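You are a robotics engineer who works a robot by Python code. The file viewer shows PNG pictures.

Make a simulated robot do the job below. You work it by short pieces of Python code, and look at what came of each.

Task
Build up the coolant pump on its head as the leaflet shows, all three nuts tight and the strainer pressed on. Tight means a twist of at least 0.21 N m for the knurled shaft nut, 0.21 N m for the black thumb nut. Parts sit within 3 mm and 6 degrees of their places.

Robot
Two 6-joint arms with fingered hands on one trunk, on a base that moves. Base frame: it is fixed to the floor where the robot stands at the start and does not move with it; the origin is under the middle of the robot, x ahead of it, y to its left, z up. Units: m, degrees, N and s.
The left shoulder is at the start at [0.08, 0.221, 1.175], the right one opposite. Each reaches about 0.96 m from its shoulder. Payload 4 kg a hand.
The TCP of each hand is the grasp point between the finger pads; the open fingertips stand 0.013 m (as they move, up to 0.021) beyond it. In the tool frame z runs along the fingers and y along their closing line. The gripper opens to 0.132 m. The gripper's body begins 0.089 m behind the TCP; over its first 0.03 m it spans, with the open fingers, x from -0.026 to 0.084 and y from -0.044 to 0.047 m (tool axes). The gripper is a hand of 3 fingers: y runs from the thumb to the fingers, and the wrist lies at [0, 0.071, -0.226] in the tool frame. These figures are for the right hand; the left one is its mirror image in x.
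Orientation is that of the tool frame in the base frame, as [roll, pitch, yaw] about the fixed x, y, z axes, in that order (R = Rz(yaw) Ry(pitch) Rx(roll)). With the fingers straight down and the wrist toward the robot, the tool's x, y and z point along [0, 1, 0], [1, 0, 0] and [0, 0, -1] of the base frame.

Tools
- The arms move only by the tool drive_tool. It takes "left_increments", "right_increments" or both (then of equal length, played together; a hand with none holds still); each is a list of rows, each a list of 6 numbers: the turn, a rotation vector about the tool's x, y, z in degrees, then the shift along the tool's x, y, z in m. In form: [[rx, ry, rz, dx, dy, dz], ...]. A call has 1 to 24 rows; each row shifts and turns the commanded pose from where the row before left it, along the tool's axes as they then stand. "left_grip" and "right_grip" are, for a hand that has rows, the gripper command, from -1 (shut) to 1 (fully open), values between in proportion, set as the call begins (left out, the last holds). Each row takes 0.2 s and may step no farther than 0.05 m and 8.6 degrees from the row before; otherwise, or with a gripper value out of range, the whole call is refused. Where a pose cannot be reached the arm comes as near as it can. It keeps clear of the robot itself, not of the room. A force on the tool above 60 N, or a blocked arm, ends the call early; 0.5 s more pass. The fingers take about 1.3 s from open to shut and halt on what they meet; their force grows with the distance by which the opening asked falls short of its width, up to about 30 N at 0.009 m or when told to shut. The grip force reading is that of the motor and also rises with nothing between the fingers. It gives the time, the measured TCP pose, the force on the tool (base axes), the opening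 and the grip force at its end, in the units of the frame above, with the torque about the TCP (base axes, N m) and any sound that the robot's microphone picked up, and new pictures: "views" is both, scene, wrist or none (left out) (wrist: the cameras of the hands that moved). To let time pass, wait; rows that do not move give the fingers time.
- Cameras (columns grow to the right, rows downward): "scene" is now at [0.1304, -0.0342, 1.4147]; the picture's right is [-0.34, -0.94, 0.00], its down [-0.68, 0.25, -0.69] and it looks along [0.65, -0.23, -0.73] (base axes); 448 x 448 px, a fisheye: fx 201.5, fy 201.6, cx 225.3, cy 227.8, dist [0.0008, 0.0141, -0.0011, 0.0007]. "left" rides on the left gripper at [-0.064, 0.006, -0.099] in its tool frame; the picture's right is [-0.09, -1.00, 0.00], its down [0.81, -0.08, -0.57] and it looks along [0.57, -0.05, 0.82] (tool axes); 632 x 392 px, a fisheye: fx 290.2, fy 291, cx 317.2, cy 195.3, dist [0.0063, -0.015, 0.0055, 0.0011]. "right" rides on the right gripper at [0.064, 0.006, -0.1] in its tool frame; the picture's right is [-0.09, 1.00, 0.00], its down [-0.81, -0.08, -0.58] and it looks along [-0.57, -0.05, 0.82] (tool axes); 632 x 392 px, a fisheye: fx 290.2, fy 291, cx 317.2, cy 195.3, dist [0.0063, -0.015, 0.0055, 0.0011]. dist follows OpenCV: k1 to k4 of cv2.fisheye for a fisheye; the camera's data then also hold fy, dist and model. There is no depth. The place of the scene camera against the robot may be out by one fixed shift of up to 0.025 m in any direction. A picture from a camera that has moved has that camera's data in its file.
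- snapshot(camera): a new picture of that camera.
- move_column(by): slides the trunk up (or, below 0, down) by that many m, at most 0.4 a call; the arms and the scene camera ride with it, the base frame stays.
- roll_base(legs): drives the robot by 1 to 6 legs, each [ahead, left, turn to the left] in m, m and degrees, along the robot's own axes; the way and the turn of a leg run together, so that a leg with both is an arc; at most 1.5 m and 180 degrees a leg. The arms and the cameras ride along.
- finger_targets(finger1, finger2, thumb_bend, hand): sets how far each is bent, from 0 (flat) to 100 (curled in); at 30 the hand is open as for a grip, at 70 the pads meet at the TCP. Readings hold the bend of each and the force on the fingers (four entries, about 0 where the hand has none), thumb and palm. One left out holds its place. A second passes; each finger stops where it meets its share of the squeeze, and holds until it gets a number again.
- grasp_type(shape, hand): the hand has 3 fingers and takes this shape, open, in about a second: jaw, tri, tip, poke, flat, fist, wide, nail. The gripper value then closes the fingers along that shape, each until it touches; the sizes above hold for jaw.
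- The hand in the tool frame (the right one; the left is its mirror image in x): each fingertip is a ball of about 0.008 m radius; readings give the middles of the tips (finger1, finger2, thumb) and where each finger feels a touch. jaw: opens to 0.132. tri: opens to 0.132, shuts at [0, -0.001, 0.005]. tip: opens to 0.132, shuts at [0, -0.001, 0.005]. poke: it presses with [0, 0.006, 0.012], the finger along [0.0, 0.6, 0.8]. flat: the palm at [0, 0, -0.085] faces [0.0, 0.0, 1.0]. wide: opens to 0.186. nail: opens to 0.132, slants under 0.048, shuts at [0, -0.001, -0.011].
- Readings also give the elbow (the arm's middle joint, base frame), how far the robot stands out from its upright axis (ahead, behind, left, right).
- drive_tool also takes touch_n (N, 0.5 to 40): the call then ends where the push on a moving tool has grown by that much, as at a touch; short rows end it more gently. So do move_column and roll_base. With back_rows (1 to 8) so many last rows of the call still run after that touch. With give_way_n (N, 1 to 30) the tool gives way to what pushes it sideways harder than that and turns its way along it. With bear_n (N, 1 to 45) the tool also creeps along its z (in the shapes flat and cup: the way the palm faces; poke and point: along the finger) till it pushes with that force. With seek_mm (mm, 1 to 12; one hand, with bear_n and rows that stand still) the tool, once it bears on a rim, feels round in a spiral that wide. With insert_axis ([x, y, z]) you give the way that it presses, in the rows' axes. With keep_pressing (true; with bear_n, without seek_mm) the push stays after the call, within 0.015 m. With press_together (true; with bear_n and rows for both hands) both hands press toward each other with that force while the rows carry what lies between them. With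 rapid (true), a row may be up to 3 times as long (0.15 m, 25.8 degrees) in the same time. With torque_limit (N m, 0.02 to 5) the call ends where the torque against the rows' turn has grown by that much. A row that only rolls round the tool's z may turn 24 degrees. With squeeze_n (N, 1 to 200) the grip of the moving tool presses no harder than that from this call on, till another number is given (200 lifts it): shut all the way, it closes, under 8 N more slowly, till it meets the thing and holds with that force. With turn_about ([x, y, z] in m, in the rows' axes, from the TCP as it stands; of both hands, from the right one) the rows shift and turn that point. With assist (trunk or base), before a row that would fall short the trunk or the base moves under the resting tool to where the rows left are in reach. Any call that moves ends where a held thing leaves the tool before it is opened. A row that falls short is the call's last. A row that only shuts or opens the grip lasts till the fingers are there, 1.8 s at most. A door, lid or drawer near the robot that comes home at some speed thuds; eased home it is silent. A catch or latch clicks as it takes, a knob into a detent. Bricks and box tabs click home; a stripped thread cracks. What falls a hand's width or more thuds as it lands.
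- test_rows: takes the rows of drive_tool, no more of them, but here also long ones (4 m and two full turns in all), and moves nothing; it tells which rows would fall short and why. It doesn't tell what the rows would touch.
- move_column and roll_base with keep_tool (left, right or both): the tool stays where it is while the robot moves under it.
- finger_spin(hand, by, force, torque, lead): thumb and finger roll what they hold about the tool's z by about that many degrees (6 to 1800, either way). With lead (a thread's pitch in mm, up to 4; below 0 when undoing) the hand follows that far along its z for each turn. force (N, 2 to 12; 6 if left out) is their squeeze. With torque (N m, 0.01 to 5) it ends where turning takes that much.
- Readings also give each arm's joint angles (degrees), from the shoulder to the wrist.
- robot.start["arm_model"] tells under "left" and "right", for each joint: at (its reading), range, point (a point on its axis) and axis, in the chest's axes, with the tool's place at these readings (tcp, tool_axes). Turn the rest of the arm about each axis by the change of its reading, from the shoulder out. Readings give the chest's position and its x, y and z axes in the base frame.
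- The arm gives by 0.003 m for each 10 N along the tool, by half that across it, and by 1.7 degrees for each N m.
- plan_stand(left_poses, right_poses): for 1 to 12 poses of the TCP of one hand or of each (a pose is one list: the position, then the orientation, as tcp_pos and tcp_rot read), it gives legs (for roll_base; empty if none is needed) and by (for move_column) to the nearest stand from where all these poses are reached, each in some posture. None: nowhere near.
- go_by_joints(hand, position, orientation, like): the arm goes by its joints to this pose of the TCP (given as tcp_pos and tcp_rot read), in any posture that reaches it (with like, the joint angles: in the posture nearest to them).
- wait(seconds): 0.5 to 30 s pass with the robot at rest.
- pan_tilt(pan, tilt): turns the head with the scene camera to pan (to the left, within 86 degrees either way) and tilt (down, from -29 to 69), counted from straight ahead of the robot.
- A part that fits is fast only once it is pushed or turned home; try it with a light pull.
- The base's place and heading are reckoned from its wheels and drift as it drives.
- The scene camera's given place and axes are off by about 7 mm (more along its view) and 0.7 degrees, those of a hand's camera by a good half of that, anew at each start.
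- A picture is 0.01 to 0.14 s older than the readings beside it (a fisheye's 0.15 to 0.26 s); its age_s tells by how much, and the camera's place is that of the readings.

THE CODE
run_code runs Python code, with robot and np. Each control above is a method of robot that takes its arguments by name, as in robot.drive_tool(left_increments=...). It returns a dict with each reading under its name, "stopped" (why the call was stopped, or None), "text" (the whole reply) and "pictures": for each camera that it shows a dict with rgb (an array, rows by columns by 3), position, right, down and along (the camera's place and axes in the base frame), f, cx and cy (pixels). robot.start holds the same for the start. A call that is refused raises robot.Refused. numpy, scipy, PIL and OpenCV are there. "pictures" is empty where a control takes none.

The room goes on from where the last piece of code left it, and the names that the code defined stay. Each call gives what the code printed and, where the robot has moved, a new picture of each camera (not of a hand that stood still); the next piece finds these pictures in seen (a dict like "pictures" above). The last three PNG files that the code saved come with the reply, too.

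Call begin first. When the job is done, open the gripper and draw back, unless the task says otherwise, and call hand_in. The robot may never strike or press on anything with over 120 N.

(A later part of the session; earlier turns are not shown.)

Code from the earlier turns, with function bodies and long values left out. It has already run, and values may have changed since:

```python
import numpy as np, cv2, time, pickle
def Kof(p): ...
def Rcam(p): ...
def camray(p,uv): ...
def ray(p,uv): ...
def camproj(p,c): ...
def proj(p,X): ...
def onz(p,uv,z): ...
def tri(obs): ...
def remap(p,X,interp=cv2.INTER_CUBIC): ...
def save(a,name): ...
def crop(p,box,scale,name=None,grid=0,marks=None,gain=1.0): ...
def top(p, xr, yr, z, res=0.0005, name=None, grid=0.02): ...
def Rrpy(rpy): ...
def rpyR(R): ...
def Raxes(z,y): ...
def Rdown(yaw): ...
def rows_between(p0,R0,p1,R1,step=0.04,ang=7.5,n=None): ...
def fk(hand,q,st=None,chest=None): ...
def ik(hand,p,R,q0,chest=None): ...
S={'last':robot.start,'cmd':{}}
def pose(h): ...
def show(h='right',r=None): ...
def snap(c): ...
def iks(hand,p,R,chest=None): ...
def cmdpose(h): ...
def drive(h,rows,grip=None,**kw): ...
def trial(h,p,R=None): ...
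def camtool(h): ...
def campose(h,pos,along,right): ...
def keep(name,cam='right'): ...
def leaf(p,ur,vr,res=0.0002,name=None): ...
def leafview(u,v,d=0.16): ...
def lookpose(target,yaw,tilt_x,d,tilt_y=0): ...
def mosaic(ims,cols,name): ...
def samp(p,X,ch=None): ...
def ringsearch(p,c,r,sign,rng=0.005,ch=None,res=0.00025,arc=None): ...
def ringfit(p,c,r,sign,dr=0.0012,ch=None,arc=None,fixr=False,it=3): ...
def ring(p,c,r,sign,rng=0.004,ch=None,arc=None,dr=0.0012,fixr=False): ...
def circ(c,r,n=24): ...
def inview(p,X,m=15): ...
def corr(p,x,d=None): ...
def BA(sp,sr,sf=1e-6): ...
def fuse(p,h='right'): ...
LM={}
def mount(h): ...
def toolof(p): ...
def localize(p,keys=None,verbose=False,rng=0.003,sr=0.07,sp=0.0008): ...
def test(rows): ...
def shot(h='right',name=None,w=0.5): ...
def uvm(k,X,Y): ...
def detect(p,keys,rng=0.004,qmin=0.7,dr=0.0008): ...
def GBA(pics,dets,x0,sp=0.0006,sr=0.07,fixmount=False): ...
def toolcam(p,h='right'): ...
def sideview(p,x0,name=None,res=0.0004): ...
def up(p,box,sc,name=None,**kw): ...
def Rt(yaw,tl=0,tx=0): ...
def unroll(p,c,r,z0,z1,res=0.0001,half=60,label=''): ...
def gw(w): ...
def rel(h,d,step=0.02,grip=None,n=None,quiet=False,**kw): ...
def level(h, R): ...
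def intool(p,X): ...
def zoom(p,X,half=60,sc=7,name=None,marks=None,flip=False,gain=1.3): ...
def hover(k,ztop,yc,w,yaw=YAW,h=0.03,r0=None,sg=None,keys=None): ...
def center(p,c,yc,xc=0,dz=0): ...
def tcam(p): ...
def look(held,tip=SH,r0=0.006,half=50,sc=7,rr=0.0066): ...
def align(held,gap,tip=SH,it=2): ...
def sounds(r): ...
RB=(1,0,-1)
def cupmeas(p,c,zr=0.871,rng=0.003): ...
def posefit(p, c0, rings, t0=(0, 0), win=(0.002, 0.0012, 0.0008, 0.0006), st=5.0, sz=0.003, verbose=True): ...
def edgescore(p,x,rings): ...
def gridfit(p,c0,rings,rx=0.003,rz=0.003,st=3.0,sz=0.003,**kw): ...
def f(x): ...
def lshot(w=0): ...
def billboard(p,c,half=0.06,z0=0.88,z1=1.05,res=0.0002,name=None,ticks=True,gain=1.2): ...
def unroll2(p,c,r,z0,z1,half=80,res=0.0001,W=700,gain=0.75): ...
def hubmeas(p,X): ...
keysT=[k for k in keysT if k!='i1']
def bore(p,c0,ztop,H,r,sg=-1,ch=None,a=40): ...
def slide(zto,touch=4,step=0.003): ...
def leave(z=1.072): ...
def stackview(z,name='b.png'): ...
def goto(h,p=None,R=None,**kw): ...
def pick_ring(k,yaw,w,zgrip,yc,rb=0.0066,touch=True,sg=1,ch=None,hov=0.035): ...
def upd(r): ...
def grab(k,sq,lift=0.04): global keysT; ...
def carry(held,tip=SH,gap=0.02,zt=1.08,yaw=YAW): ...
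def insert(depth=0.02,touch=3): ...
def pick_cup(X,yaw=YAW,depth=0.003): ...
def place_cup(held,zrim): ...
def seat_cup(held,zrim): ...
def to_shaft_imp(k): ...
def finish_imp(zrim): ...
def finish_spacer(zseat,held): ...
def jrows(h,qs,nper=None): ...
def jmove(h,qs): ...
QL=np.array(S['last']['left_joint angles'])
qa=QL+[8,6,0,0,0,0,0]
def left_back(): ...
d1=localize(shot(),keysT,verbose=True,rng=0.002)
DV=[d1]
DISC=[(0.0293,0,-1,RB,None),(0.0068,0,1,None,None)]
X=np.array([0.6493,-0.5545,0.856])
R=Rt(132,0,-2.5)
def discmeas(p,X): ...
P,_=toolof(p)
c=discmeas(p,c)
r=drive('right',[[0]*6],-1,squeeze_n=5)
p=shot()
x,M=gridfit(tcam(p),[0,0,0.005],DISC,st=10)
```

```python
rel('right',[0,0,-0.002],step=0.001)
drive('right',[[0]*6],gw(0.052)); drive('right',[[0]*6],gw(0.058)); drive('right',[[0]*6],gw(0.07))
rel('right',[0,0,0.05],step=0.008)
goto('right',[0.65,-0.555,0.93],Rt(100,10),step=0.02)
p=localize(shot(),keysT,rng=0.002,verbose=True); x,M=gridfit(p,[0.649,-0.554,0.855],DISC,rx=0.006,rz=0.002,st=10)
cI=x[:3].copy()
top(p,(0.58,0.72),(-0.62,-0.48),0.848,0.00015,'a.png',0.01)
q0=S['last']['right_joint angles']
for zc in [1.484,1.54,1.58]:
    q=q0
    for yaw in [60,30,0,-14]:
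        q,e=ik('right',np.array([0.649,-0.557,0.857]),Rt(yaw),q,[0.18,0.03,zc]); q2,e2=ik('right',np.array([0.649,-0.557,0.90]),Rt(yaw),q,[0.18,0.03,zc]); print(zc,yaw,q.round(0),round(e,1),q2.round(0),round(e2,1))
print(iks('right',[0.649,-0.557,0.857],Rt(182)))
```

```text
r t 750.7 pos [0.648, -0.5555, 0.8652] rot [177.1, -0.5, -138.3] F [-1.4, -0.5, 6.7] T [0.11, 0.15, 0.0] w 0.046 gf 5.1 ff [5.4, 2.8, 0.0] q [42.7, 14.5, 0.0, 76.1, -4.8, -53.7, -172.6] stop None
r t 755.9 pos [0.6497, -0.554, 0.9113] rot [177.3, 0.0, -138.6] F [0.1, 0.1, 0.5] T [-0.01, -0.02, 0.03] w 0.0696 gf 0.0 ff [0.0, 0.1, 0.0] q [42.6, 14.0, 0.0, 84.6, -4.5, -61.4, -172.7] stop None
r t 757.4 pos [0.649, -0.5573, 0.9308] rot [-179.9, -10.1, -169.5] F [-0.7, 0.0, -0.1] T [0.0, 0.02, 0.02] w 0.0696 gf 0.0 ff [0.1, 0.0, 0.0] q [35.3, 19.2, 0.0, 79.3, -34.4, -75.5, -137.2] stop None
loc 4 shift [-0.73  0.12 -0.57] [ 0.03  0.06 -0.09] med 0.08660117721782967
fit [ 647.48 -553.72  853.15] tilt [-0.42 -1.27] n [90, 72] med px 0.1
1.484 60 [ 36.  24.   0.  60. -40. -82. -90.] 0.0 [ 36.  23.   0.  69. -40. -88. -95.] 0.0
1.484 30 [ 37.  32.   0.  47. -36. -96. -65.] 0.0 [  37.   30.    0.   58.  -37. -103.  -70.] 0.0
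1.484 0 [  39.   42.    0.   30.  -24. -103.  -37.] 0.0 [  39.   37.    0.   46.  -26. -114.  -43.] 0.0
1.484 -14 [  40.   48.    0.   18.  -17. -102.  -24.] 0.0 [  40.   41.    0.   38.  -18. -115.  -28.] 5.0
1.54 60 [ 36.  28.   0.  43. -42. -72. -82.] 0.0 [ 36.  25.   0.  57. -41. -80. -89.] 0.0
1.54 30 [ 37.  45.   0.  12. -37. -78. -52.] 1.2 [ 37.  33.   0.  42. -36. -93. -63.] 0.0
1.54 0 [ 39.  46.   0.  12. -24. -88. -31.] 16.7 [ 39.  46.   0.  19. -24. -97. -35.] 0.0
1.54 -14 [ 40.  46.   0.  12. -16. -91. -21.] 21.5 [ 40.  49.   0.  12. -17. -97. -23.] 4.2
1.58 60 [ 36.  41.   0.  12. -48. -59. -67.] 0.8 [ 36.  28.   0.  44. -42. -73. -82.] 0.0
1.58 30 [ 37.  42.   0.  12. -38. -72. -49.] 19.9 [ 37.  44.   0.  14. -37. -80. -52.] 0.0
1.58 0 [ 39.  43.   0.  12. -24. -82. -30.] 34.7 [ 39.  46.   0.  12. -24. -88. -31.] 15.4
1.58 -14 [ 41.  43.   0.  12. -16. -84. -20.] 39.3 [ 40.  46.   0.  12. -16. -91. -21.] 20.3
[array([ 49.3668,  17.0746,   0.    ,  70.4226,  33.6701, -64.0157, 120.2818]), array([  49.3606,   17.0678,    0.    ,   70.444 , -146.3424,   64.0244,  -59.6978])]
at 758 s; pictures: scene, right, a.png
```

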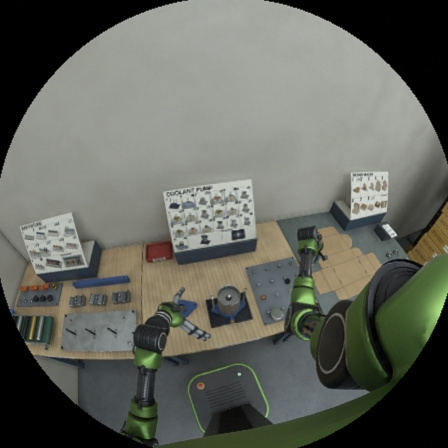

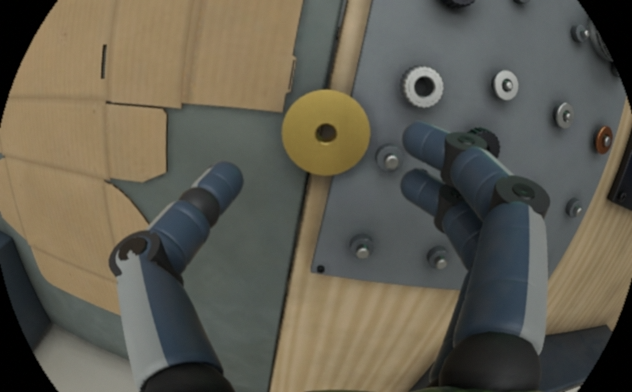

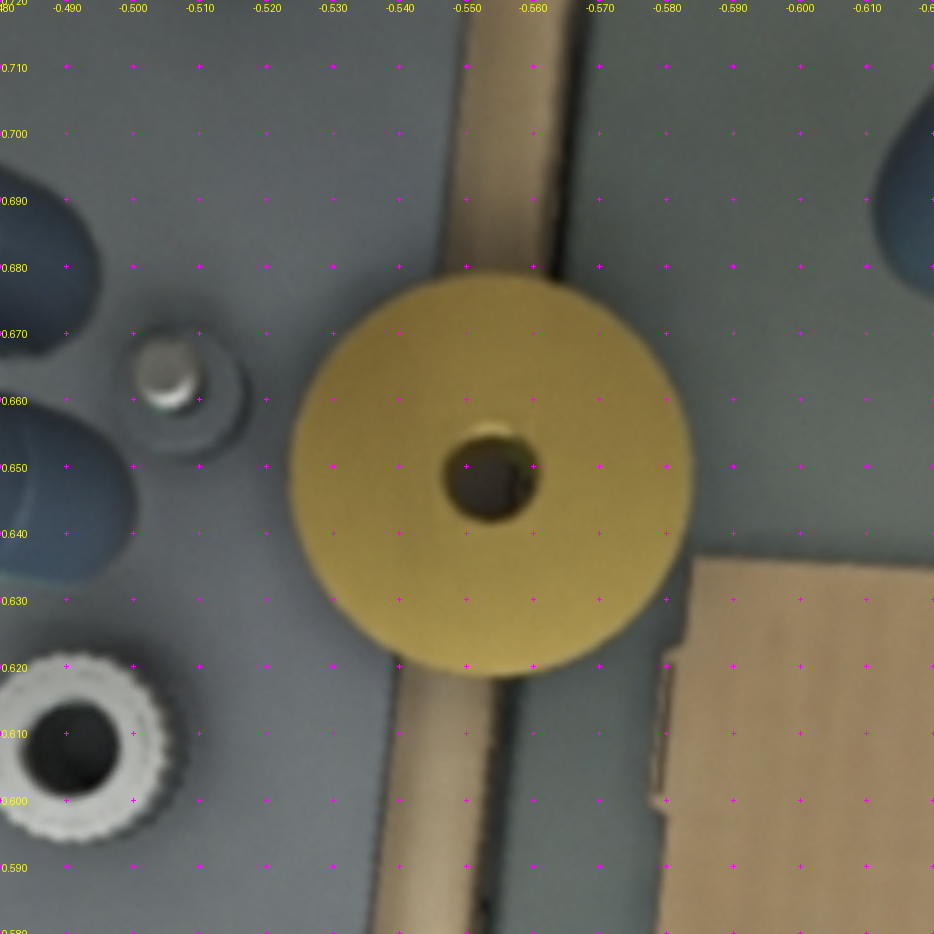

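```python
import inspect,types
names=[k for k,v in globals().items() if isinstance(v,types.FunctionType)]
p=shot('right'); save(p['rgb'],'a.png'); s=snap('scene'); save(up(s['rgb'],2) if False else np.kron(s['rgb'],np.ones((2,2,1),np.uint8)),'b.png'); show('right'); show('left')
print(robot.start['arm_model']['right'])
print({k:v for k,v in S['last'].items() if k not in('text','pictures')})
```

```text
r t 758.4 pos [0.649, -0.5573, 0.9308] rot [-179.9, -10.1, -169.5] F [-1.5, 0.1, 0.2] T [0.02, 0.03, -0.01] w 0.0696 gf 0.2 ff [0.1, 0.0, 0.0] q [35.3, 19.3, 0.0, 79.2, -34.5, -75.5, -137.1] stop None
l t 758.4 pos [0.5765, 0.0156, 1.0241] rot [-175.0, -43.5, -83.7] F [0.4, -0.3, -0.6] T [0.01, -0.04, 0.01] w 0.1835 gf 0.1 ff [0.1, 0.0, 0.0] q [-24.4, -22.2, 0.0, 128.9, 4.8, -47.7, -132.1] stop None
{'at': [7.17, 90.5, 0.0, 122.3, 4.82, 107.45, -4.07], 'range': [[-107.0, 107.0], [-66.0, 124.0], [0.0, 0.0], [2.0, 147.0], [-164.0, 164.0], [-115.0, 115.0], [-172.0, 172.0]], 'point': [[0.0768, -0.2215, 0.1038], [0.0771, -0.2214, 0.0002], [0.1887, -0.2355, 0.0015], [0.4487, -0.2682, 0.0423], [0.4213, -0.2649, 0.1548], [0.2958, -0.2493, 0.35], [0.251, -0.2492, 0.2962]], 'axis': [[0.0025, 0.0005, -1.0], [-0.1248, -0.9922, -0.0008], [0.0, 0.0, 0.0], [-0.1248, -0.9922, -0.0008], [-0.5395, 0.0672, 0.8393], [-0.0545, -0.9975, 0.0448], [-0.6398, 0.0004, -0.7686]], 'slides': [False, False, False, False, False, False, False], 'tcp': [0.226, -0.2491, 0.1241], 'tool_axes': [[0.0, 1.0, 0.0005], [1.0, 0.0, 0.0039], [0.0039, 0.0005, -1.0]]}
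{'stopped': None, 'time_s': 758.4, 'left_tcp_pos': [0.5765, 0.0156, 1.0241], 'left_tcp_rot': [-175.0, -43.5, -83.7], 'left_contact_force': [0.4, -0.3, -0.6], 'left_wrist_torque': [0.01, -0.04, 0.01], 'left_gripper_width': 0.1835, 'left_gripper_force': 0.1, 'left_shape': 'wide', 'left_bend': [2.0, 2.0, 25.0], 'left_finger forces': [0.1, 0.0, 0.0, 0.0, 0.0, 0.1], 'left_fingertips': [[-0.0123, 0.1018, -0.0135], [0.0115, 0.1019, -0.012], [0.0004, -0.1017, -0.0125]], 'left_joint angles': [-24.4, -22.2, 0.0, 128.9, 4.8, -47.7, -132.1], 'left_elbow': [0.1607, 0.2933, 1.1203], 'right_tcp_pos': [0.649, -0.5573, 0.9308], 'right_tcp_rot': [-179.9, -10.1, -169.5], 'right_contact_force': [-1.5, 0.1, 0.2], 'right_wrist_torque': [0.02, 0.03, -0.01], 'right_gripper_width': 0.0696, 'right_gripper_force': 0.2, 'right_shape': 'jaw', 'right_bend': [49.0, 49.0, 49.0], 'right_finger forces': [0.1, 0.0, 0.0, 0.0, 0.0, 0.0], 'right_fingertips': [[0.0119, 0.0422, 0.0049], [-0.012, 0.043, 0.0051], [-0.0002, -0.0441, 0.0035]], 'right_joint angles': [35.3, 19.3, 0.0, 79.2, -34.5, -75.5, -137.1], 'right_elbow': [0.3881, -0.2817, 1.1399], 'trunk travel left (down, up)': [-0.735, 0.105], 'robot x, y, heading': [0.1782, 0.0295, 0.5], 'stands out': [0.547, 0.29, 0.333, 0.663], 'chest position': [0.1802, 0.028, 1.4832], 'chest axes': [[1.0, 0.0066, -0.0016], [-0.0066, 1.0, 0.0009], [0.0016, -0.0008, 1.0]], 'head pan, tilt': [-19.8, 46.4], 'arm_model': {'left': {'at': [39.64, 12.7, 0.0, 89.6, -28.11, -105.17, -39.26], 'range': [[-107.0, 107.0], [-66.0, 124.0], [0.0, 0.0], [2.0, 147.0], [-164.0, 164.0], [-115.0, 115.0], [-172.0, 172.0]], 'point': [[0.0768, 0.2202, 0.1041], [0.0771, 0.2202, 0.0004], [0.0964, 0.236, -0.1092], [0.17, 0.2966, -0.3568], [0.2586, 0.37, -0.3703], [0.4335, 0.5149, -0.3202], [0.4093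, 0.5361, -0.3824]], 'axis': [[-0.0025, -0.0005, 1.0], [0.6379, -0.7701, 0.0012], [0.0, 0.0, 0.0], [0.6379, -0.7701, 0.0012], [-0.7519, -0.6232, -0.2151], [0.6411, -0.615, -0.4591], [0.3452, -0.3033, 0.8882]], 'slides': [False, False, False, False, False, False, False], 'tcp': [0.4432, 0.597, -0.5418], 'tool_axes': [[-0.0626, 0.9368, 0.3442], [0.9392, -0.0613, 0.3378], [0.3375, 0.3445, -0.876]]}, 'right': {'at': [7.17, 90.5, 0.0, 122.3, 4.82, 107.45, -4.07], 'range': [[-107.0, 107.0], [-66.0, 124.0], [0.0, 0.0], [2.0, 147.0], [-164.0, 164.0], [-115.0, 115.0], [-172.0, 172.0]], 'point': [[0.0768, -0.2215, 0.1038], [0.0771, -0.2214, 0.0002], [0.1887, -0.2355, 0.0015], [0.4487, -0.2682, 0.0423], [0.4213, -0.2649, 0.1548], [0.2958, -0.2493, 0.35], [0.251, -0.2492, 0.2962]], 'axis': [[0.0025, 0.0005, -1.0], [-0.1248, -0.9922, -0.0008], [0.0, 0.0, 0.0], [-0.1248, -0.9922, -0.0008], [-0.5395, 0.0672, 0.8393], [-0.0545, -0.9975, 0.0448], [-0.6398, 0.0004, -0.7686]], 'slides': [False, False, False, False, False, False, False], 'tcp': [0.226, -0.2491, 0.1241], 'tool_axes': [[0.0, 1.0, 0.0005], [1.0, 0.0, 0.0039], [0.0039, 0.0005, -1.0]]}}, 'left_mean force': [0.03, 0.16, -0.5], 'right_mean force': [-0.1, -0.08, -0.08]}
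at 758 s; pictures: scene, a.png, b.png
```

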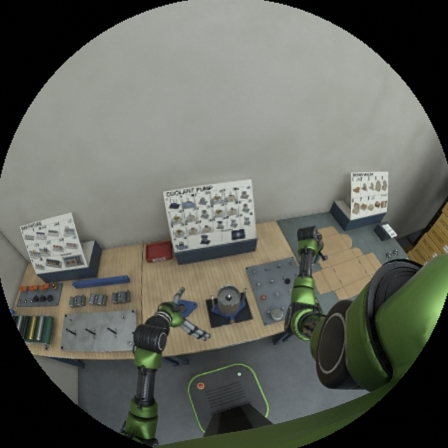

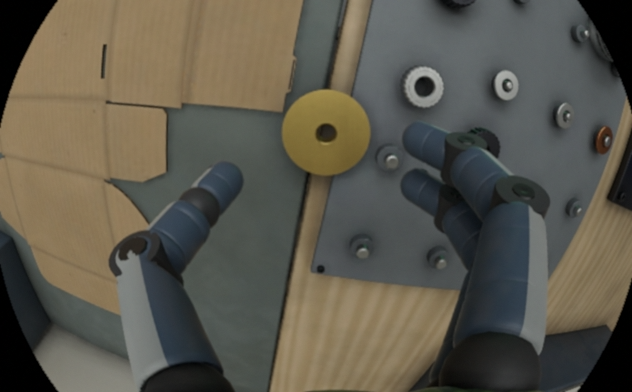

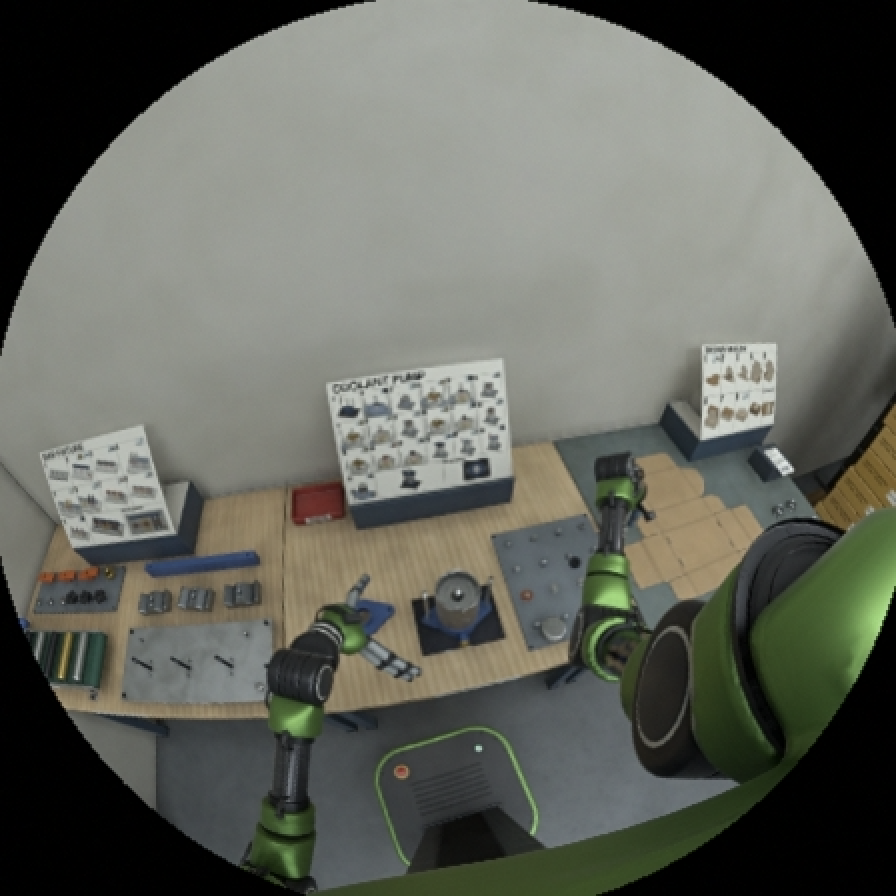

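```python
np.set_printoptions(precision=3,suppress=True,linewidth=170)
D0=np.array([0.6475,-0.5537,0.856])
p=localize(shot(w=0),keysT,True,rng=0.002); x=discmeas(p,D0); print(x)
for yaw in (-14,0,182):
    for z in (0.857,0.89,0.93):
        print(yaw,z,[q.round(0) for q in iks('right',[0.647,-0.557,z],Rt(yaw))])
def Rzy(z,y):
    z=np.array(z,float); z/=np.linalg.norm(z); y=np.array(y,float); y-=z*(y@z); y/=np.linalg.norm(y); return np.stack([np.cross(y,z),y,z],1)
H=np.array([0.76,-0.03,0.96])
for a in (-90,-45,0,45,90):
    yv=[np.sin(np.radians(a)),0,np.cos(np.radians(a))]
    print('a',a,'R',[q.round(0) for q in iks('right',H,Rzy([0,1,0],yv))])
    print('     L',[q.round(0) for q in iks('left',H,Rzy([0,-1,0],yv))])
print(qa,QL)
print(fk('right',S['last']['right_joint angles']))
```

```text
loc 4 shift [-0.63  0.06 -0.5 ] [ 0.03  0.05 -0.09] med 0.10198287811109452
fit [ 647.47 -553.84  853.3 ] tilt [-0.11 -0.95] n [90, 70] med px 0.13
  tool [-13.02   2.68  75.46]
[ 0.647 -0.554  0.853]
-14 0.857 [array([  40.,   45.,    0.,   24.,  -17., -105.,  -25.]), array([ 40.,  45.,   0.,  24., 163., 105., 155.])]
-14 0.89 [array([  40.,   39.,    0.,   40.,  -18., -115.,  -28.]), array([ 40.,  39.,   0.,  40., 162., 115., 152.])]
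-14 0.93 []
0 0.857 [array([  39.,   40.,    0.,   33.,  -24., -105.,  -38.]), array([ 39.,  40.,   0.,  33., 156., 105., 142.])]
0 0.89 [array([  39.,   36.,    0.,   45.,  -26., -113.,  -42.]), array([ 39.,  36.,   0.,  45., 154., 113., 138.])]
0 0.93 []
182 0.857 [array([ 50.,  17.,   0.,  71.,  34., -64., 120.]), array([  50.,   17.,    0.,   71., -146.,   64.,  -60.])]
182 0.89 [array([ 50.,  16.,   0.,  77.,  32., -69., 124.]), array([  50.,   16.,    0.,   77., -148.,   69.,  -56.])]
182 0.93 [array([ 50.,  16.,   0.,  84.,  31., -75., 127.]), array([  50.,   16.,    0.,   84., -149.,   75.,  -53.])]
a -90 R [array([  9.,  16.,   0.,  51., -76.,  61., -27.]), array([  9.,  16.,   0.,  51., 104., -61., 153.])]
     L [array([ -7.,  16.,   0.,  50., -66.,  48., -33.]), array([ -7.,  16.,   0.,  50., 114., -48., 147.])]
a -45 R [array([   8.,   15.,    0.,   61.,   66.,  -64., -146.]), array([   8.,   15.,    0.,   61., -114.,   64.,   34.])]
     L [array([  -7.,   15.,    0.,   60.,   67.,  -50., -139.]), array([  -7.,   15.,    0.,   60., -113.,   50.,   41.])]
a 0 R [array([   8.,   23.,    0.,   52.,   50.,  -86., -106.]), array([   8.,   23.,    0.,   52., -130.,   86.,   74.])]
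     L [array([ -6.,  24.,   0.,  51.,  52., -76., -98.]), array([  -6.,   24.,    0.,   51., -128.,   76.,   82.])]
a 45 R []
     L []
a 90 R []
     L []
[ -16.8  -16.     0.   128.4    4.4  -47.3 -131.6] [ -24.8  -22.     0.   128.4    4.4  -47.3 -131.6]
(array([ 0.646, -0.558,  0.933]), array([[-0.969, -0.181, -0.17 ],
       [-0.178,  0.983, -0.034],
       [ 0.173, -0.002, -0.985]]), array([[ 0.259, -0.193,  1.587],
       [ 0.259, -0.193,  1.483],
       [ 0.289, -0.214,  1.377],
       [ 0.39 , -0.284,  1.142],
       [ 0.483, -0.349,  1.12 ],
       [ 0.672, -0.481,  1.155],
       [ 0.671, -0.527,  1.102]]))
at 758 s; pictures: none, as the robot has not moved
```

```python
HP=np.array([[0,0,0.015],[0.028,0.06,0.013],[-0.028,0.06,0.013],[0,-0.06,0.013],[0.084,0.03,-0.089],[0.084,-0.03,-0.089],[-0.028,0.047,-0.089],[-0.028,-0.047,-0.089]])
def pathchk(h,qs,n=8,pr=True):
    q0=np.array(S['last'][h+'_joint angles'],float); hp=HP*([1,1,1] if h=='right' else [-1,1,1])
    for q1 in qs:
        q1=np.array(q1,float)
        for t in np.linspace(0,1,n+1)[1:]:
            q=q0+(q1-q0)*t; P,R,J=fk(h,q); W=P+hp@R.T
            if pr: print(q.round(0),'tcp',P.round(3),'z',R[:,2].round(2),'minz',W[:,2].min().round(3),'wr',J[5].round(3),'el',J[3].round(3))
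        q0=q1
qA=[45,2,0,92,0,-55,-137]; qB=[45,2,0,92,10,-55,127]; qC=iks('right',[0.647,-0.557,0.93],Rt(182))[0]
pathchk('right',[qA,qB,qC],6)
H=np.array([0.78,-0.12,0.96])
print(iks('right',H,Rzy([0,1,0],[-1,0,0])),iks('left',H,Rzy([0,-1,0],[0,0,1])))
```

```text
[  37.   16.    0.   81.  -29.  -72. -137.] tcp [ 0.645 -0.547  0.915] z [-0.08  0.02 -1.  ] minz 0.9 wr [ 0.65  -0.482  1.143] el [ 0.373 -0.277  1.134]
[  39.   14.    0.   83.  -23.  -69. -137.] tcp [ 0.644 -0.535  0.901] z [ 0.01  0.07 -1.  ] minz 0.884 wr [ 0.628 -0.482  1.131] el [ 0.357 -0.269  1.127]
[  40.   11.    0.   86.  -17.  -65. -137.] tcp [ 0.644 -0.523  0.891] z [ 0.1   0.12 -0.99] minz 0.873 wr [ 0.605 -0.481  1.121] el [ 0.341 -0.261  1.122]
[  42.    8.    0.   88.  -12.  -62. -137.] tcp [ 0.644 -0.51   0.885] z [ 0.2   0.16 -0.97] minz 0.866 wr [ 0.583 -0.478  1.112] el [ 0.325 -0.251  1.117]
[  43.    5.    0.   90.   -6.  -58. -137.] tcp [ 0.644 -0.497  0.883] z [ 0.29  0.2  -0.93] minz 0.863 wr [ 0.562 -0.475  1.103] el [ 0.31  -0.24   1.113]
[  45.    2.    0.   92.    0.  -55. -137.] tcp [ 0.645 -0.486  0.884] z [ 0.39  0.23 -0.89] minz 0.864 wr [ 0.54  -0.47   1.095] el [ 0.295 -0.228  1.11 ]
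[ 45.   2.   0.  92.   2. -55. -93.] tcp [ 0.703 -0.495  0.926] z [ 0.79  0.15 -0.6 ] minz 0.888 wr [ 0.54  -0.47   1.095] el [ 0.295 -0.228  1.11 ]
[ 45.   2.   0.  92.   3. -55. -49.] tcp [ 0.725 -0.544  0.968] z [ 0.93 -0.21 -0.3 ] minz 0.913 wr [ 0.54  -0.47   1.095] el [ 0.295 -0.228  1.11 ]
[ 45.   2.   0.  92.   5. -55.  -5.] tcp [ 0.701 -0.602  0.984] z [ 0.75 -0.63 -0.19] minz 0.923 wr [ 0.54  -0.47   1.095] el [ 0.295 -0.228  1.11 ]
[ 45.   2.   0.  92.   7. -55.  39.] tcp [ 0.649 -0.634  0.964] z [ 0.37 -0.87 -0.33] minz 0.911 wr [ 0.54  -0.47   1.095] el [ 0.295 -0.228  1.11 ]
[ 45.   2.   0.  92.   8. -55.  83.] tcp [ 0.6   -0.618  0.921] z [ 0.01 -0.77 -0.63] minz 0.887 wr [ 0.54  -0.47   1.095] el [ 0.295 -0.228  1.11 ]
[ 45.   2.   0.  92.  10. -55. 127.] tcp [ 0.584 -0.561  0.882] z [-0.12 -0.38 -0.92] minz 0.864 wr [ 0.54  -0.47   1.095] el [ 0.295 -0.228  1.11 ]
[ 46.   4.   0.  91.  14. -58. 127.] tcp [ 0.595 -0.561  0.885] z [-0.1  -0.32 -0.94] minz 0.868 wr [ 0.547 -0.485  1.104] el [ 0.306 -0.24   1.112]
[ 47.   7.   0.  89.  17. -62. 127.] tcp [ 0.606 -0.56   0.89 ] z [-0.08 -0.25 -0.96] minz 0.873 wr [ 0.554 -0.5    1.113] el [ 0.316 -0.251  1.115]
[ 47.   9.   0.  88.  21. -65. 127.] tcp [ 0.617 -0.559  0.897] z [-0.06 -0.19 -0.98] minz 0.881 wr [ 0.561 -0.515  1.123] el [ 0.325 -0.263  1.119]
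[ 48.  12.   0.  86.  24. -68. 127.] tcp [ 0.627 -0.559  0.906] z [-0.04 -0.12 -0.99] minz 0.891 wr [ 0.566 -0.53   1.133] el [ 0.335 -0.275  1.123]
[ 49.  14.   0.  85.  28. -71. 127.] tcp [ 0.637 -0.558  0.917] z [-0.02 -0.06 -1.  ] minz 0.902 wr [ 0.572 -0.545  1.144] el [ 0.343 -0.287  1.128]
[ 50.  16.   0.  84.  31. -75. 127.] tcp [ 0.647 -0.557  0.93 ] z [ 0. -0. -1.] minz 0.915 wr [ 0.576 -0.559  1.156] el [ 0.352 -0.3    1.134]
[array([ 19.195,  25.692,   0.   ,  34.76 , -79.258,  71.631, -31.291]), array([ 19.19 ,  25.708,   0.   ,  34.716, 100.76 , -71.631, 148.674])] [array([-15.714,  33.695,   0.   ,  34.499,  54.869, -64.774, -98.061]), array([ -15.704,   33.657,    0.   ,   34.591, -125.162,   64.8  ,   81.988])]
at 758 s; pictures: none, as the robot has not moved
```

```python
qA=[40,27,0,90,-20,-75,-137]; qB=[47,27,0,90,20,-75,127]; qC=iks('right',[0.647,-0.557,0.95],Rt(182))[0]
def pathmin(h,qs,n=12):
    q0=np.array(S['last'][h+'_joint angles'],float); hp=HP*([1,1,1] if h=='right' else [-1,1,1]); out=[]
    for q1 in qs:
        q1=np.array(q1,float); Ws=[]
        for t in np.linspace(0,1,n+1):
            P,R,J=fk(h,q0+(q1-q0)*t); Ws.append(P+hp@R.T)
        Ws=np.concatenate(Ws); print('seg min',Ws.min(0).round(3),'max',Ws.max(0).round(3)); q0=q1; out.append(Ws)
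    return out
o=pathmin('right',[qA,qB,qC])
if min(w[:,2].min() for w in o)>0.91 and max(w[:,0].max() for w in o)<0.95:
    jmove('right',[qA,qB,qC]); goto('right',[0.647,-0.557,0.92],Rt(182),step=0.015)
```

```text
seg min [ 0.575 -0.666  0.915] max [ 0.749 -0.494  1.171]
seg min [ 0.622 -0.769  1.05 ] max [ 0.862 -0.53   1.259]
seg min [ 0.586 -0.699  0.935] max [ 0.763 -0.527  1.192]
r t 776.7 pos [0.6496, -0.5528, 0.9476] rot [-179.9, 0.2, -88.0] F [0.8, -0.8, -0.1] T [-0.02, -0.01, 0.0] w 0.0696 gf 0.0 ff [0.0, 0.1, 0.1] q [49.3, 16.3, 0.0, 87.0, 30.8, -77.5, 129.3] stop None
r t 777.6 pos [0.6457, -0.5579, 0.9211] rot [179.7, -0.2, -88.0] F [0.6, -0.3, 0.4] T [0.03, -0.02, 0.01] w 0.0696 gf 0.1 ff [0.0, 0.1, 0.0] q [49.9, 16.1, 0.0, 82.7, 31.3, -73.9, 126.3] stop None
at 778 s; pictures: scene, right
```

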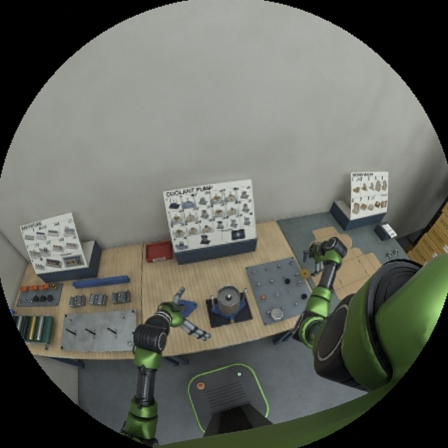

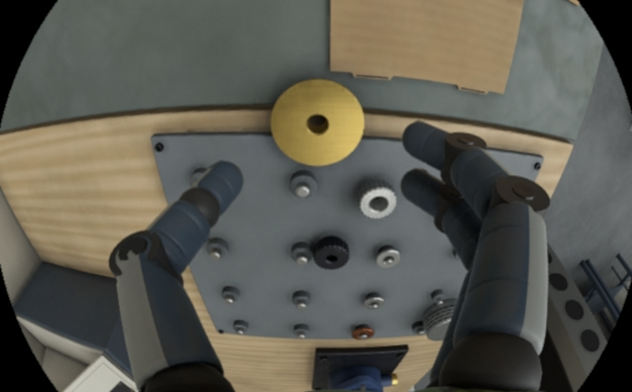

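```python
goto('right',[0.648,-0.556,0.89],Rt(182),step=0.01); upd(robot.wait(seconds=0.5)); level('right',Rt(182))
p=localize(shot(),keysT,True,rng=0.002); x=discmeas(p,D0); print(x, toolof(p)[0])
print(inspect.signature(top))
# predicted finger places at the grip
R=Rt(182); Pg=np.array([x[0],x[1]-0.0025,0.848])
M=np.concatenate([circ(Pg+R@[a,b,0],0.0068,16) for a,b in [(0.012,0.043),(-0.012,0.043),(0,-0.043)]])
zoom(p,x,150,3,'a.png',marks=M)
```

```text
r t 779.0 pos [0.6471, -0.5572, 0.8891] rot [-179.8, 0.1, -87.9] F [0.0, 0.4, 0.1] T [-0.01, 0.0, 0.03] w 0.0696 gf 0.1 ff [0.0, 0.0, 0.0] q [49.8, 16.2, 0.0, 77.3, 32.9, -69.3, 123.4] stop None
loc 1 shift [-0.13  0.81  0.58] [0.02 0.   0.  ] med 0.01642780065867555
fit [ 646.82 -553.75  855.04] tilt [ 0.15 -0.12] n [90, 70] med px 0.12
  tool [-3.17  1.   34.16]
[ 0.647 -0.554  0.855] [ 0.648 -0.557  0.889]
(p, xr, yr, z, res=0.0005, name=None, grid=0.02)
at 781 s; pictures: scene, right, a.png
```

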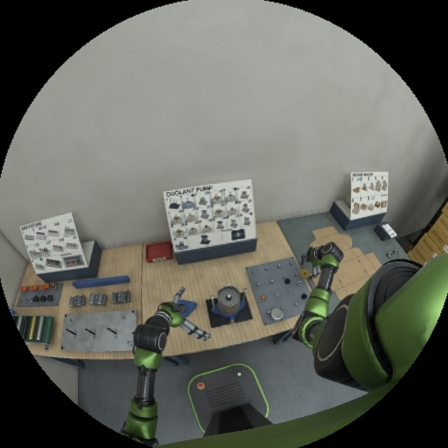

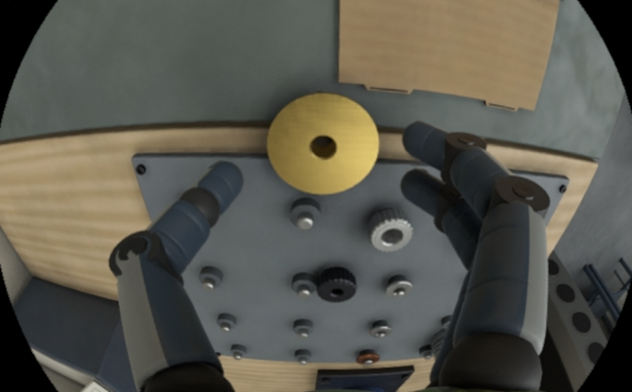

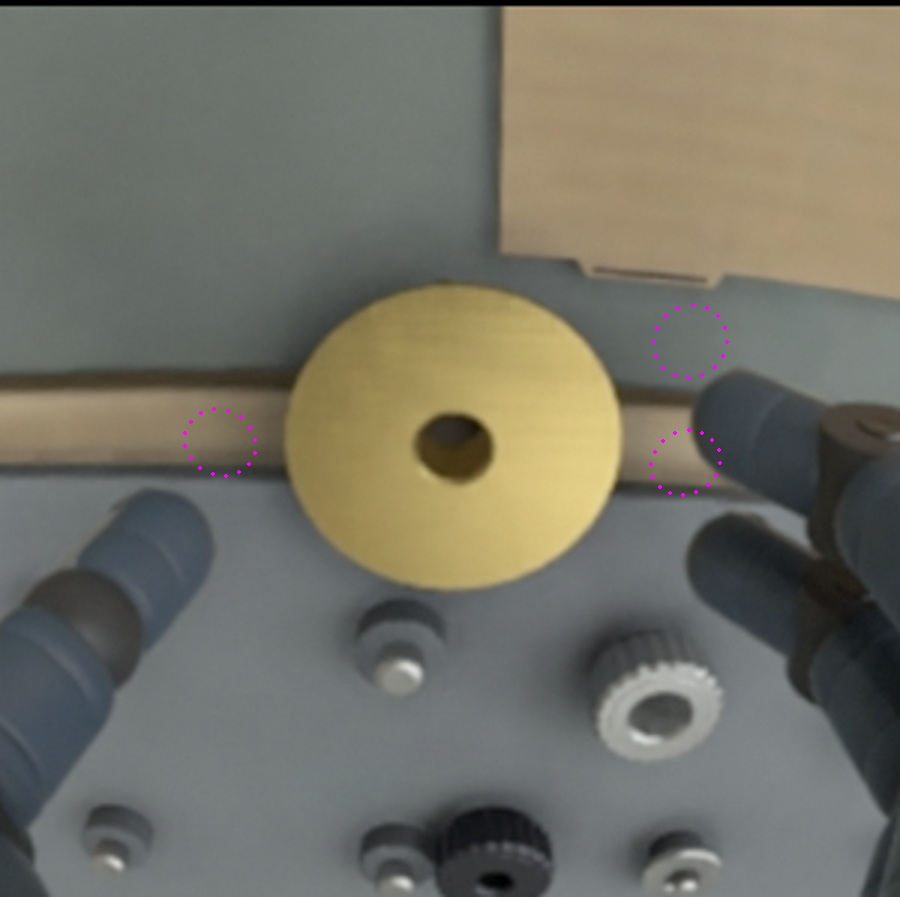

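```python
rel('right',[0,0,-0.018],step=0.003)
p=shot(); x=discmeas(p,[0.647,-0.5538,0.855]); P,_=toolof(p)
center(p,x,0.0012,xc=-0.0032,dz=-0.004)
r=rel('right',[0,0,-0.014],step=0.001,touch_n=2.5); print(r.get('right_touch'))
p=shot(); x=discmeas(p,[0.647,-0.5538,0.855]); print(toolof(p)[0]); show()
zoom(p,x,130,3,'a.png')
```

```text
r t 782.2 pos [0.6477, -0.5569, 0.8717] rot [179.9, -0.1, -88.0] F [0.6, -1.0, 1.0] T [0.02, 0.01, 0.03] w 0.0696 gf 0.1 ff [0.0, 0.1, 0.1] q [49.7, 16.2, 0.0, 74.4, 33.1, -66.7, 121.7] stop None
fit [ 647.51 -553.73  855.25] tilt [ 0.25 -0.25] n [90, 71] med px 0.2
  tool [-2.73  0.44 16.71]
r t 786.8 pos [0.6482, -0.5579, 0.8546] rot [179.9, -0.2, -88.1] F [-0.7, -0.4, 0.4] T [0.0, -0.01, -0.02] w 0.0697 gf 0.1 ff [0.4, 0.1, 0.0] q [49.5, 16.9, 0.0, 70.6, 33.7, -63.9, 120.0] stop stopped in row 14 (right hand): the force on the tool changed by as much as was asked; the commanded pose now lies on the row's line, as far along as the tool got
[[0.0083, 0.0436, 0.0151], None, [-0.0089, -0.0447, 0.0065]]
fit [ 646.3  -555.19  854.91] tilt [ 0.16 -0.16] n [90, 68] med px 0.18
  tool [-3.04  2.45 -0.69]
[ 0.649 -0.558  0.854]
r t 787.3 pos [0.6481, -0.5578, 0.8546] rot [179.9, -0.2, -88.1] F [-0.6, -0.8, 1.7] T [0.0, -0.02, -0.03] w 0.0696 gf 0.0 ff [0.3, 0.1, 0.0] q [49.5, 16.9, 0.0, 70.6, 33.8, -63.9, 120.0] stop None
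at 787 s; pictures: scene, right, a.png
```

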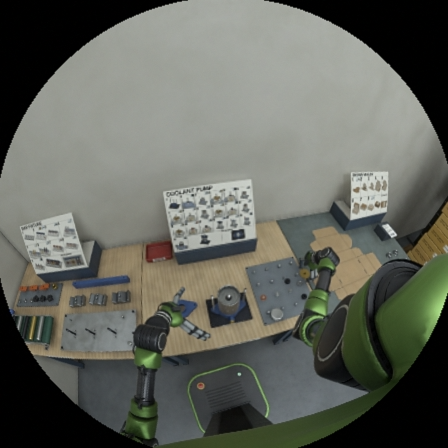

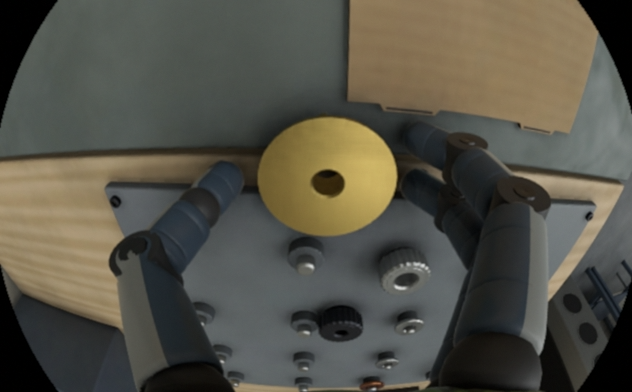

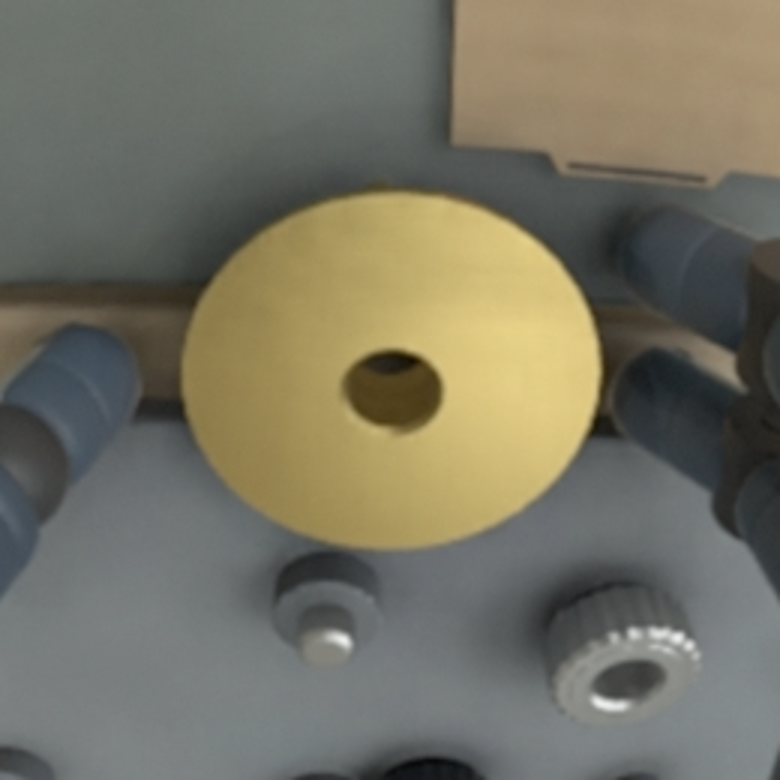

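```python
rel('right',[0,0,0.002],quiet=True)
p=shot(); x=discmeas(p,[0.647,-0.5545,0.855]); show()
zt=intool(p,x)[2]
if zt<0.0004:
    rel('right',[0,0,0.0012-zt],quiet=True); p=shot(); x=discmeas(p,[0.647,-0.5545,0.855]); show()
r=drive('right',[[0]*6],-1,squeeze_n=6); show(); print(r.get('right_touch'),r['right_fingertips'])
p=shot(); x=discmeas(p,x); zoom(p,x,130,3,'a.png')
```

```text
fit [ 647.13 -554.04  853.92] tilt [ 0.24 -0.25] n [90, 68] med px 0.19
  tool [-3.42  2.43  1.17]
r t 788.3 pos [0.6493, -0.5575, 0.8558] rot [179.9, -0.2, -88.0] F [0.0, 0.9, 0.0] T [0.04, 0.0, 0.02] w 0.0696 gf 0.0 ff [0.0, 0.1, 0.0] q [49.6, 16.9, 0.0, 70.8, 33.8, -64.2, 120.1] stop None
r t 789.8 pos [0.6495, -0.5575, 0.8557] rot [179.9, -0.2, -88.0] F [0.6, 0.1, 0.0] T [0.03, 0.03, 0.04] w 0.0513 gf 6.1 ff [2.4, 3.1, 0.0] q [49.6, 16.9, 0.0, 70.8, 33.8, -64.2, 120.1] stop None
[[0.0075, 0.028, 0.0052], [-0.0088, 0.0288, 0.0053], [0.0013, -0.027, 0.0044]] [[0.0122, 0.0325, 0.0047], [-0.0118, 0.0353, 0.005], [-0.0001, -0.0341, 0.0041]]
fit [ 647.91 -554.07  853.87] tilt [ 0.21 -0.2 ] n [86, 67] med px 0.17
  tool [-3.42  1.75  1.02]
at 790 s; pictures: scene, right, a.png
```

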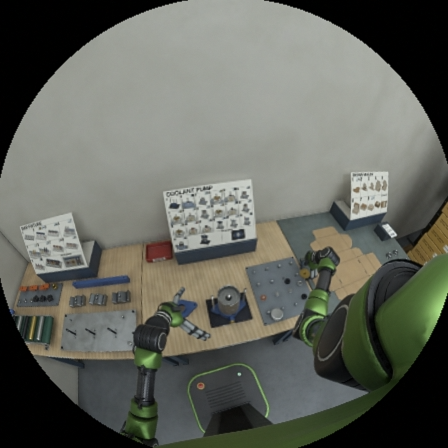

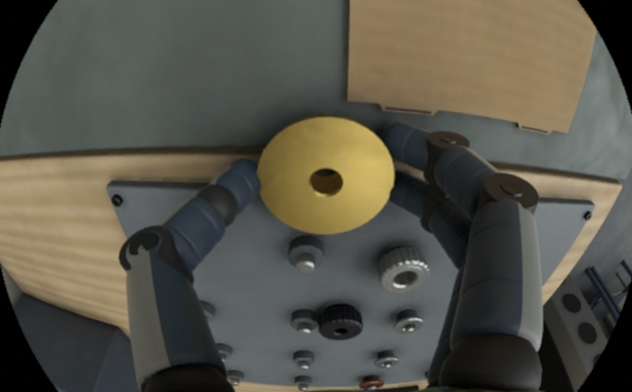

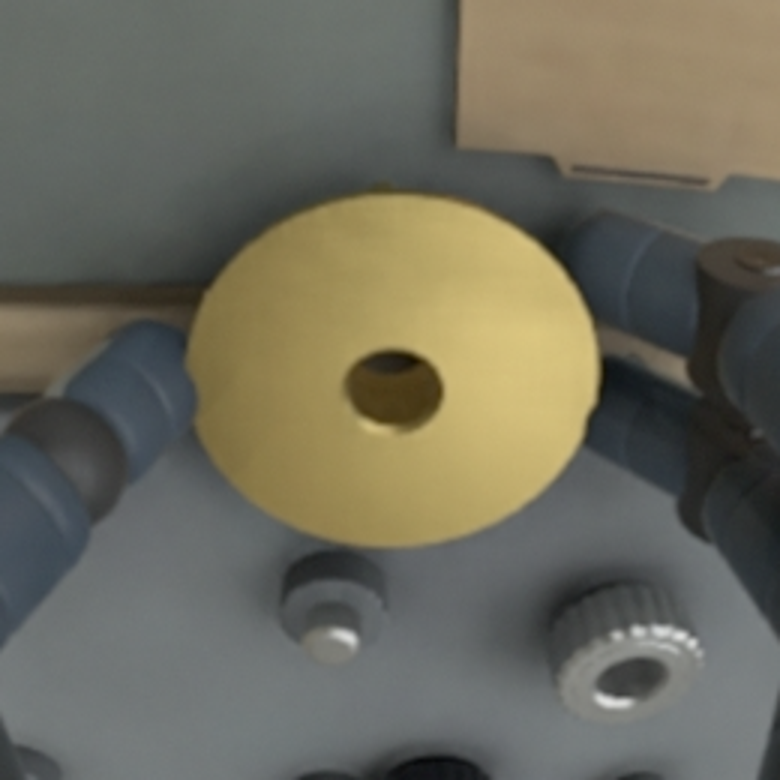

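```python
def dmeas(z0=0.001,c=(-0.003,0.0017),h='right',w=0.4):
    p=shot(h,w=w); q=tcam(p); x,M=gridfit(q,[c[0],c[1],z0],DISC,rx=0.003,rz=0.001,st=2,sz=0.0015); return p,x
r=drive('right',[[0]*6],-1,squeeze_n=12); show(); print(r.get('right_touch'))
rel('right',[0,0,0.008],step=0.002)
p,x=dmeas(); upd(robot.wait(seconds=6)); p,x=dmeas(); print(S['last'].get('right_touch'),S['last']['right_fingertips'])
P,R=toolof(p); zoom(p,P+R@x[:3],130,3,'a.png')
```

```text
r t 791.0 pos [0.6493, -0.5575, 0.8555] rot [179.9, -0.2, -88.0] F [-0.7, -0.2, 0.5] T [-0.01, -0.02, 0.0] w 0.0506 gf 11.8 ff [5.3, 6.5, 0.1] q [49.6, 16.9, 0.0, 70.8, 33.8, -64.2, 120.1] stop None
[[0.0082, 0.0281, 0.0055], [-0.0087, 0.0283, 0.0055], [0.0011, -0.0269, 0.0042]]
r t 792.3 pos [0.6482, -0.5577, 0.8635] rot [179.9, -0.2, -88.0] F [-0.4, 0.4, -1.3] T [-0.02, 0.02, 0.01] w 0.0507 gf 11.7 ff [5.6, 6.6, 0.0] q [49.6, 16.6, 0.0, 72.5, 33.4, -65.4, 120.9] stop None
Traceback (most recent call last):
  File "code119", line 5, in <module>
    p,x=dmeas(); upd(robot.wait(seconds=6)); p,x=dmeas(); print(S['last'].get('right_touch'),S['last']['right_fingertips'])
        ~~~~~^^
  File "code119", line 2, in dmeas
    p=shot(h,w=w); q=tcam(p); x,M=gridfit(q,[c[0],c[1],z0],DISC,rx=0.003,rz=0.001,st=2,sz=0.0015); return p,x
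  File "code25", line 2, in shot
    if w: upd(robot.wait(seconds=w))
              ~~~~~~~~~~^^^^^^^^^^^
Refused: 0.4 is not a number from 0.5 to 30
at 792 s; pictures: scene, right
```

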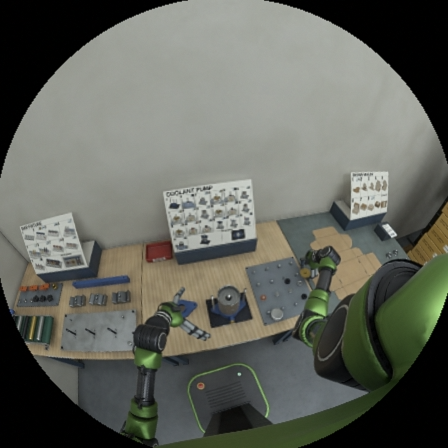

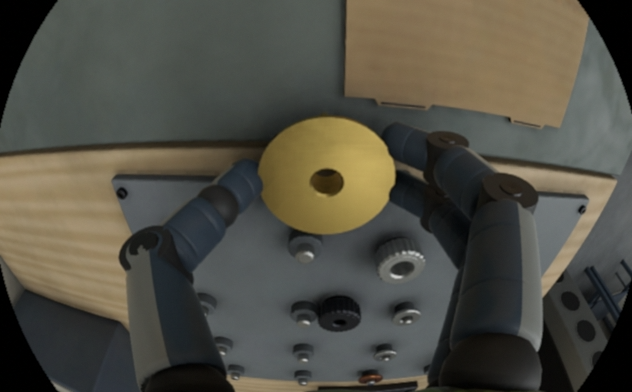

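```python
def dmeas(z0=0.001,c=(-0.003,0.0017),h='right',w=0.5):
    p=shot(h,w=w); q=tcam(p); x,M=gridfit(q,[c[0],c[1],z0],DISC,rx=0.003,rz=0.001,st=2,sz=0.0015); return p,x
p,x=dmeas(); r=upd(robot.wait(seconds=8)); print(r.get('right_touch'),r['right_fingertips'],r['right_mean force']); p,x=dmeas()
```

```text
fit [-3.4   2.2   0.83] tilt [ 1.1  -0.08] n [82, 64] med px 0.22
[[0.0082, 0.0278, 0.0051], [-0.0091, 0.0287, 0.0049], [0.0017, -0.0269, 0.0037]] [[0.0122, 0.0325, 0.0047], [-0.0115, 0.0345, 0.0051], [0.0, -0.0333, 0.0043]] [-0.08, 0.05, -0.87]
fit [-3.43  2.2   0.87] tilt [ 0.9  -0.06] n [81, 64] med px 0.21
at 801 s; pictures: scene
```

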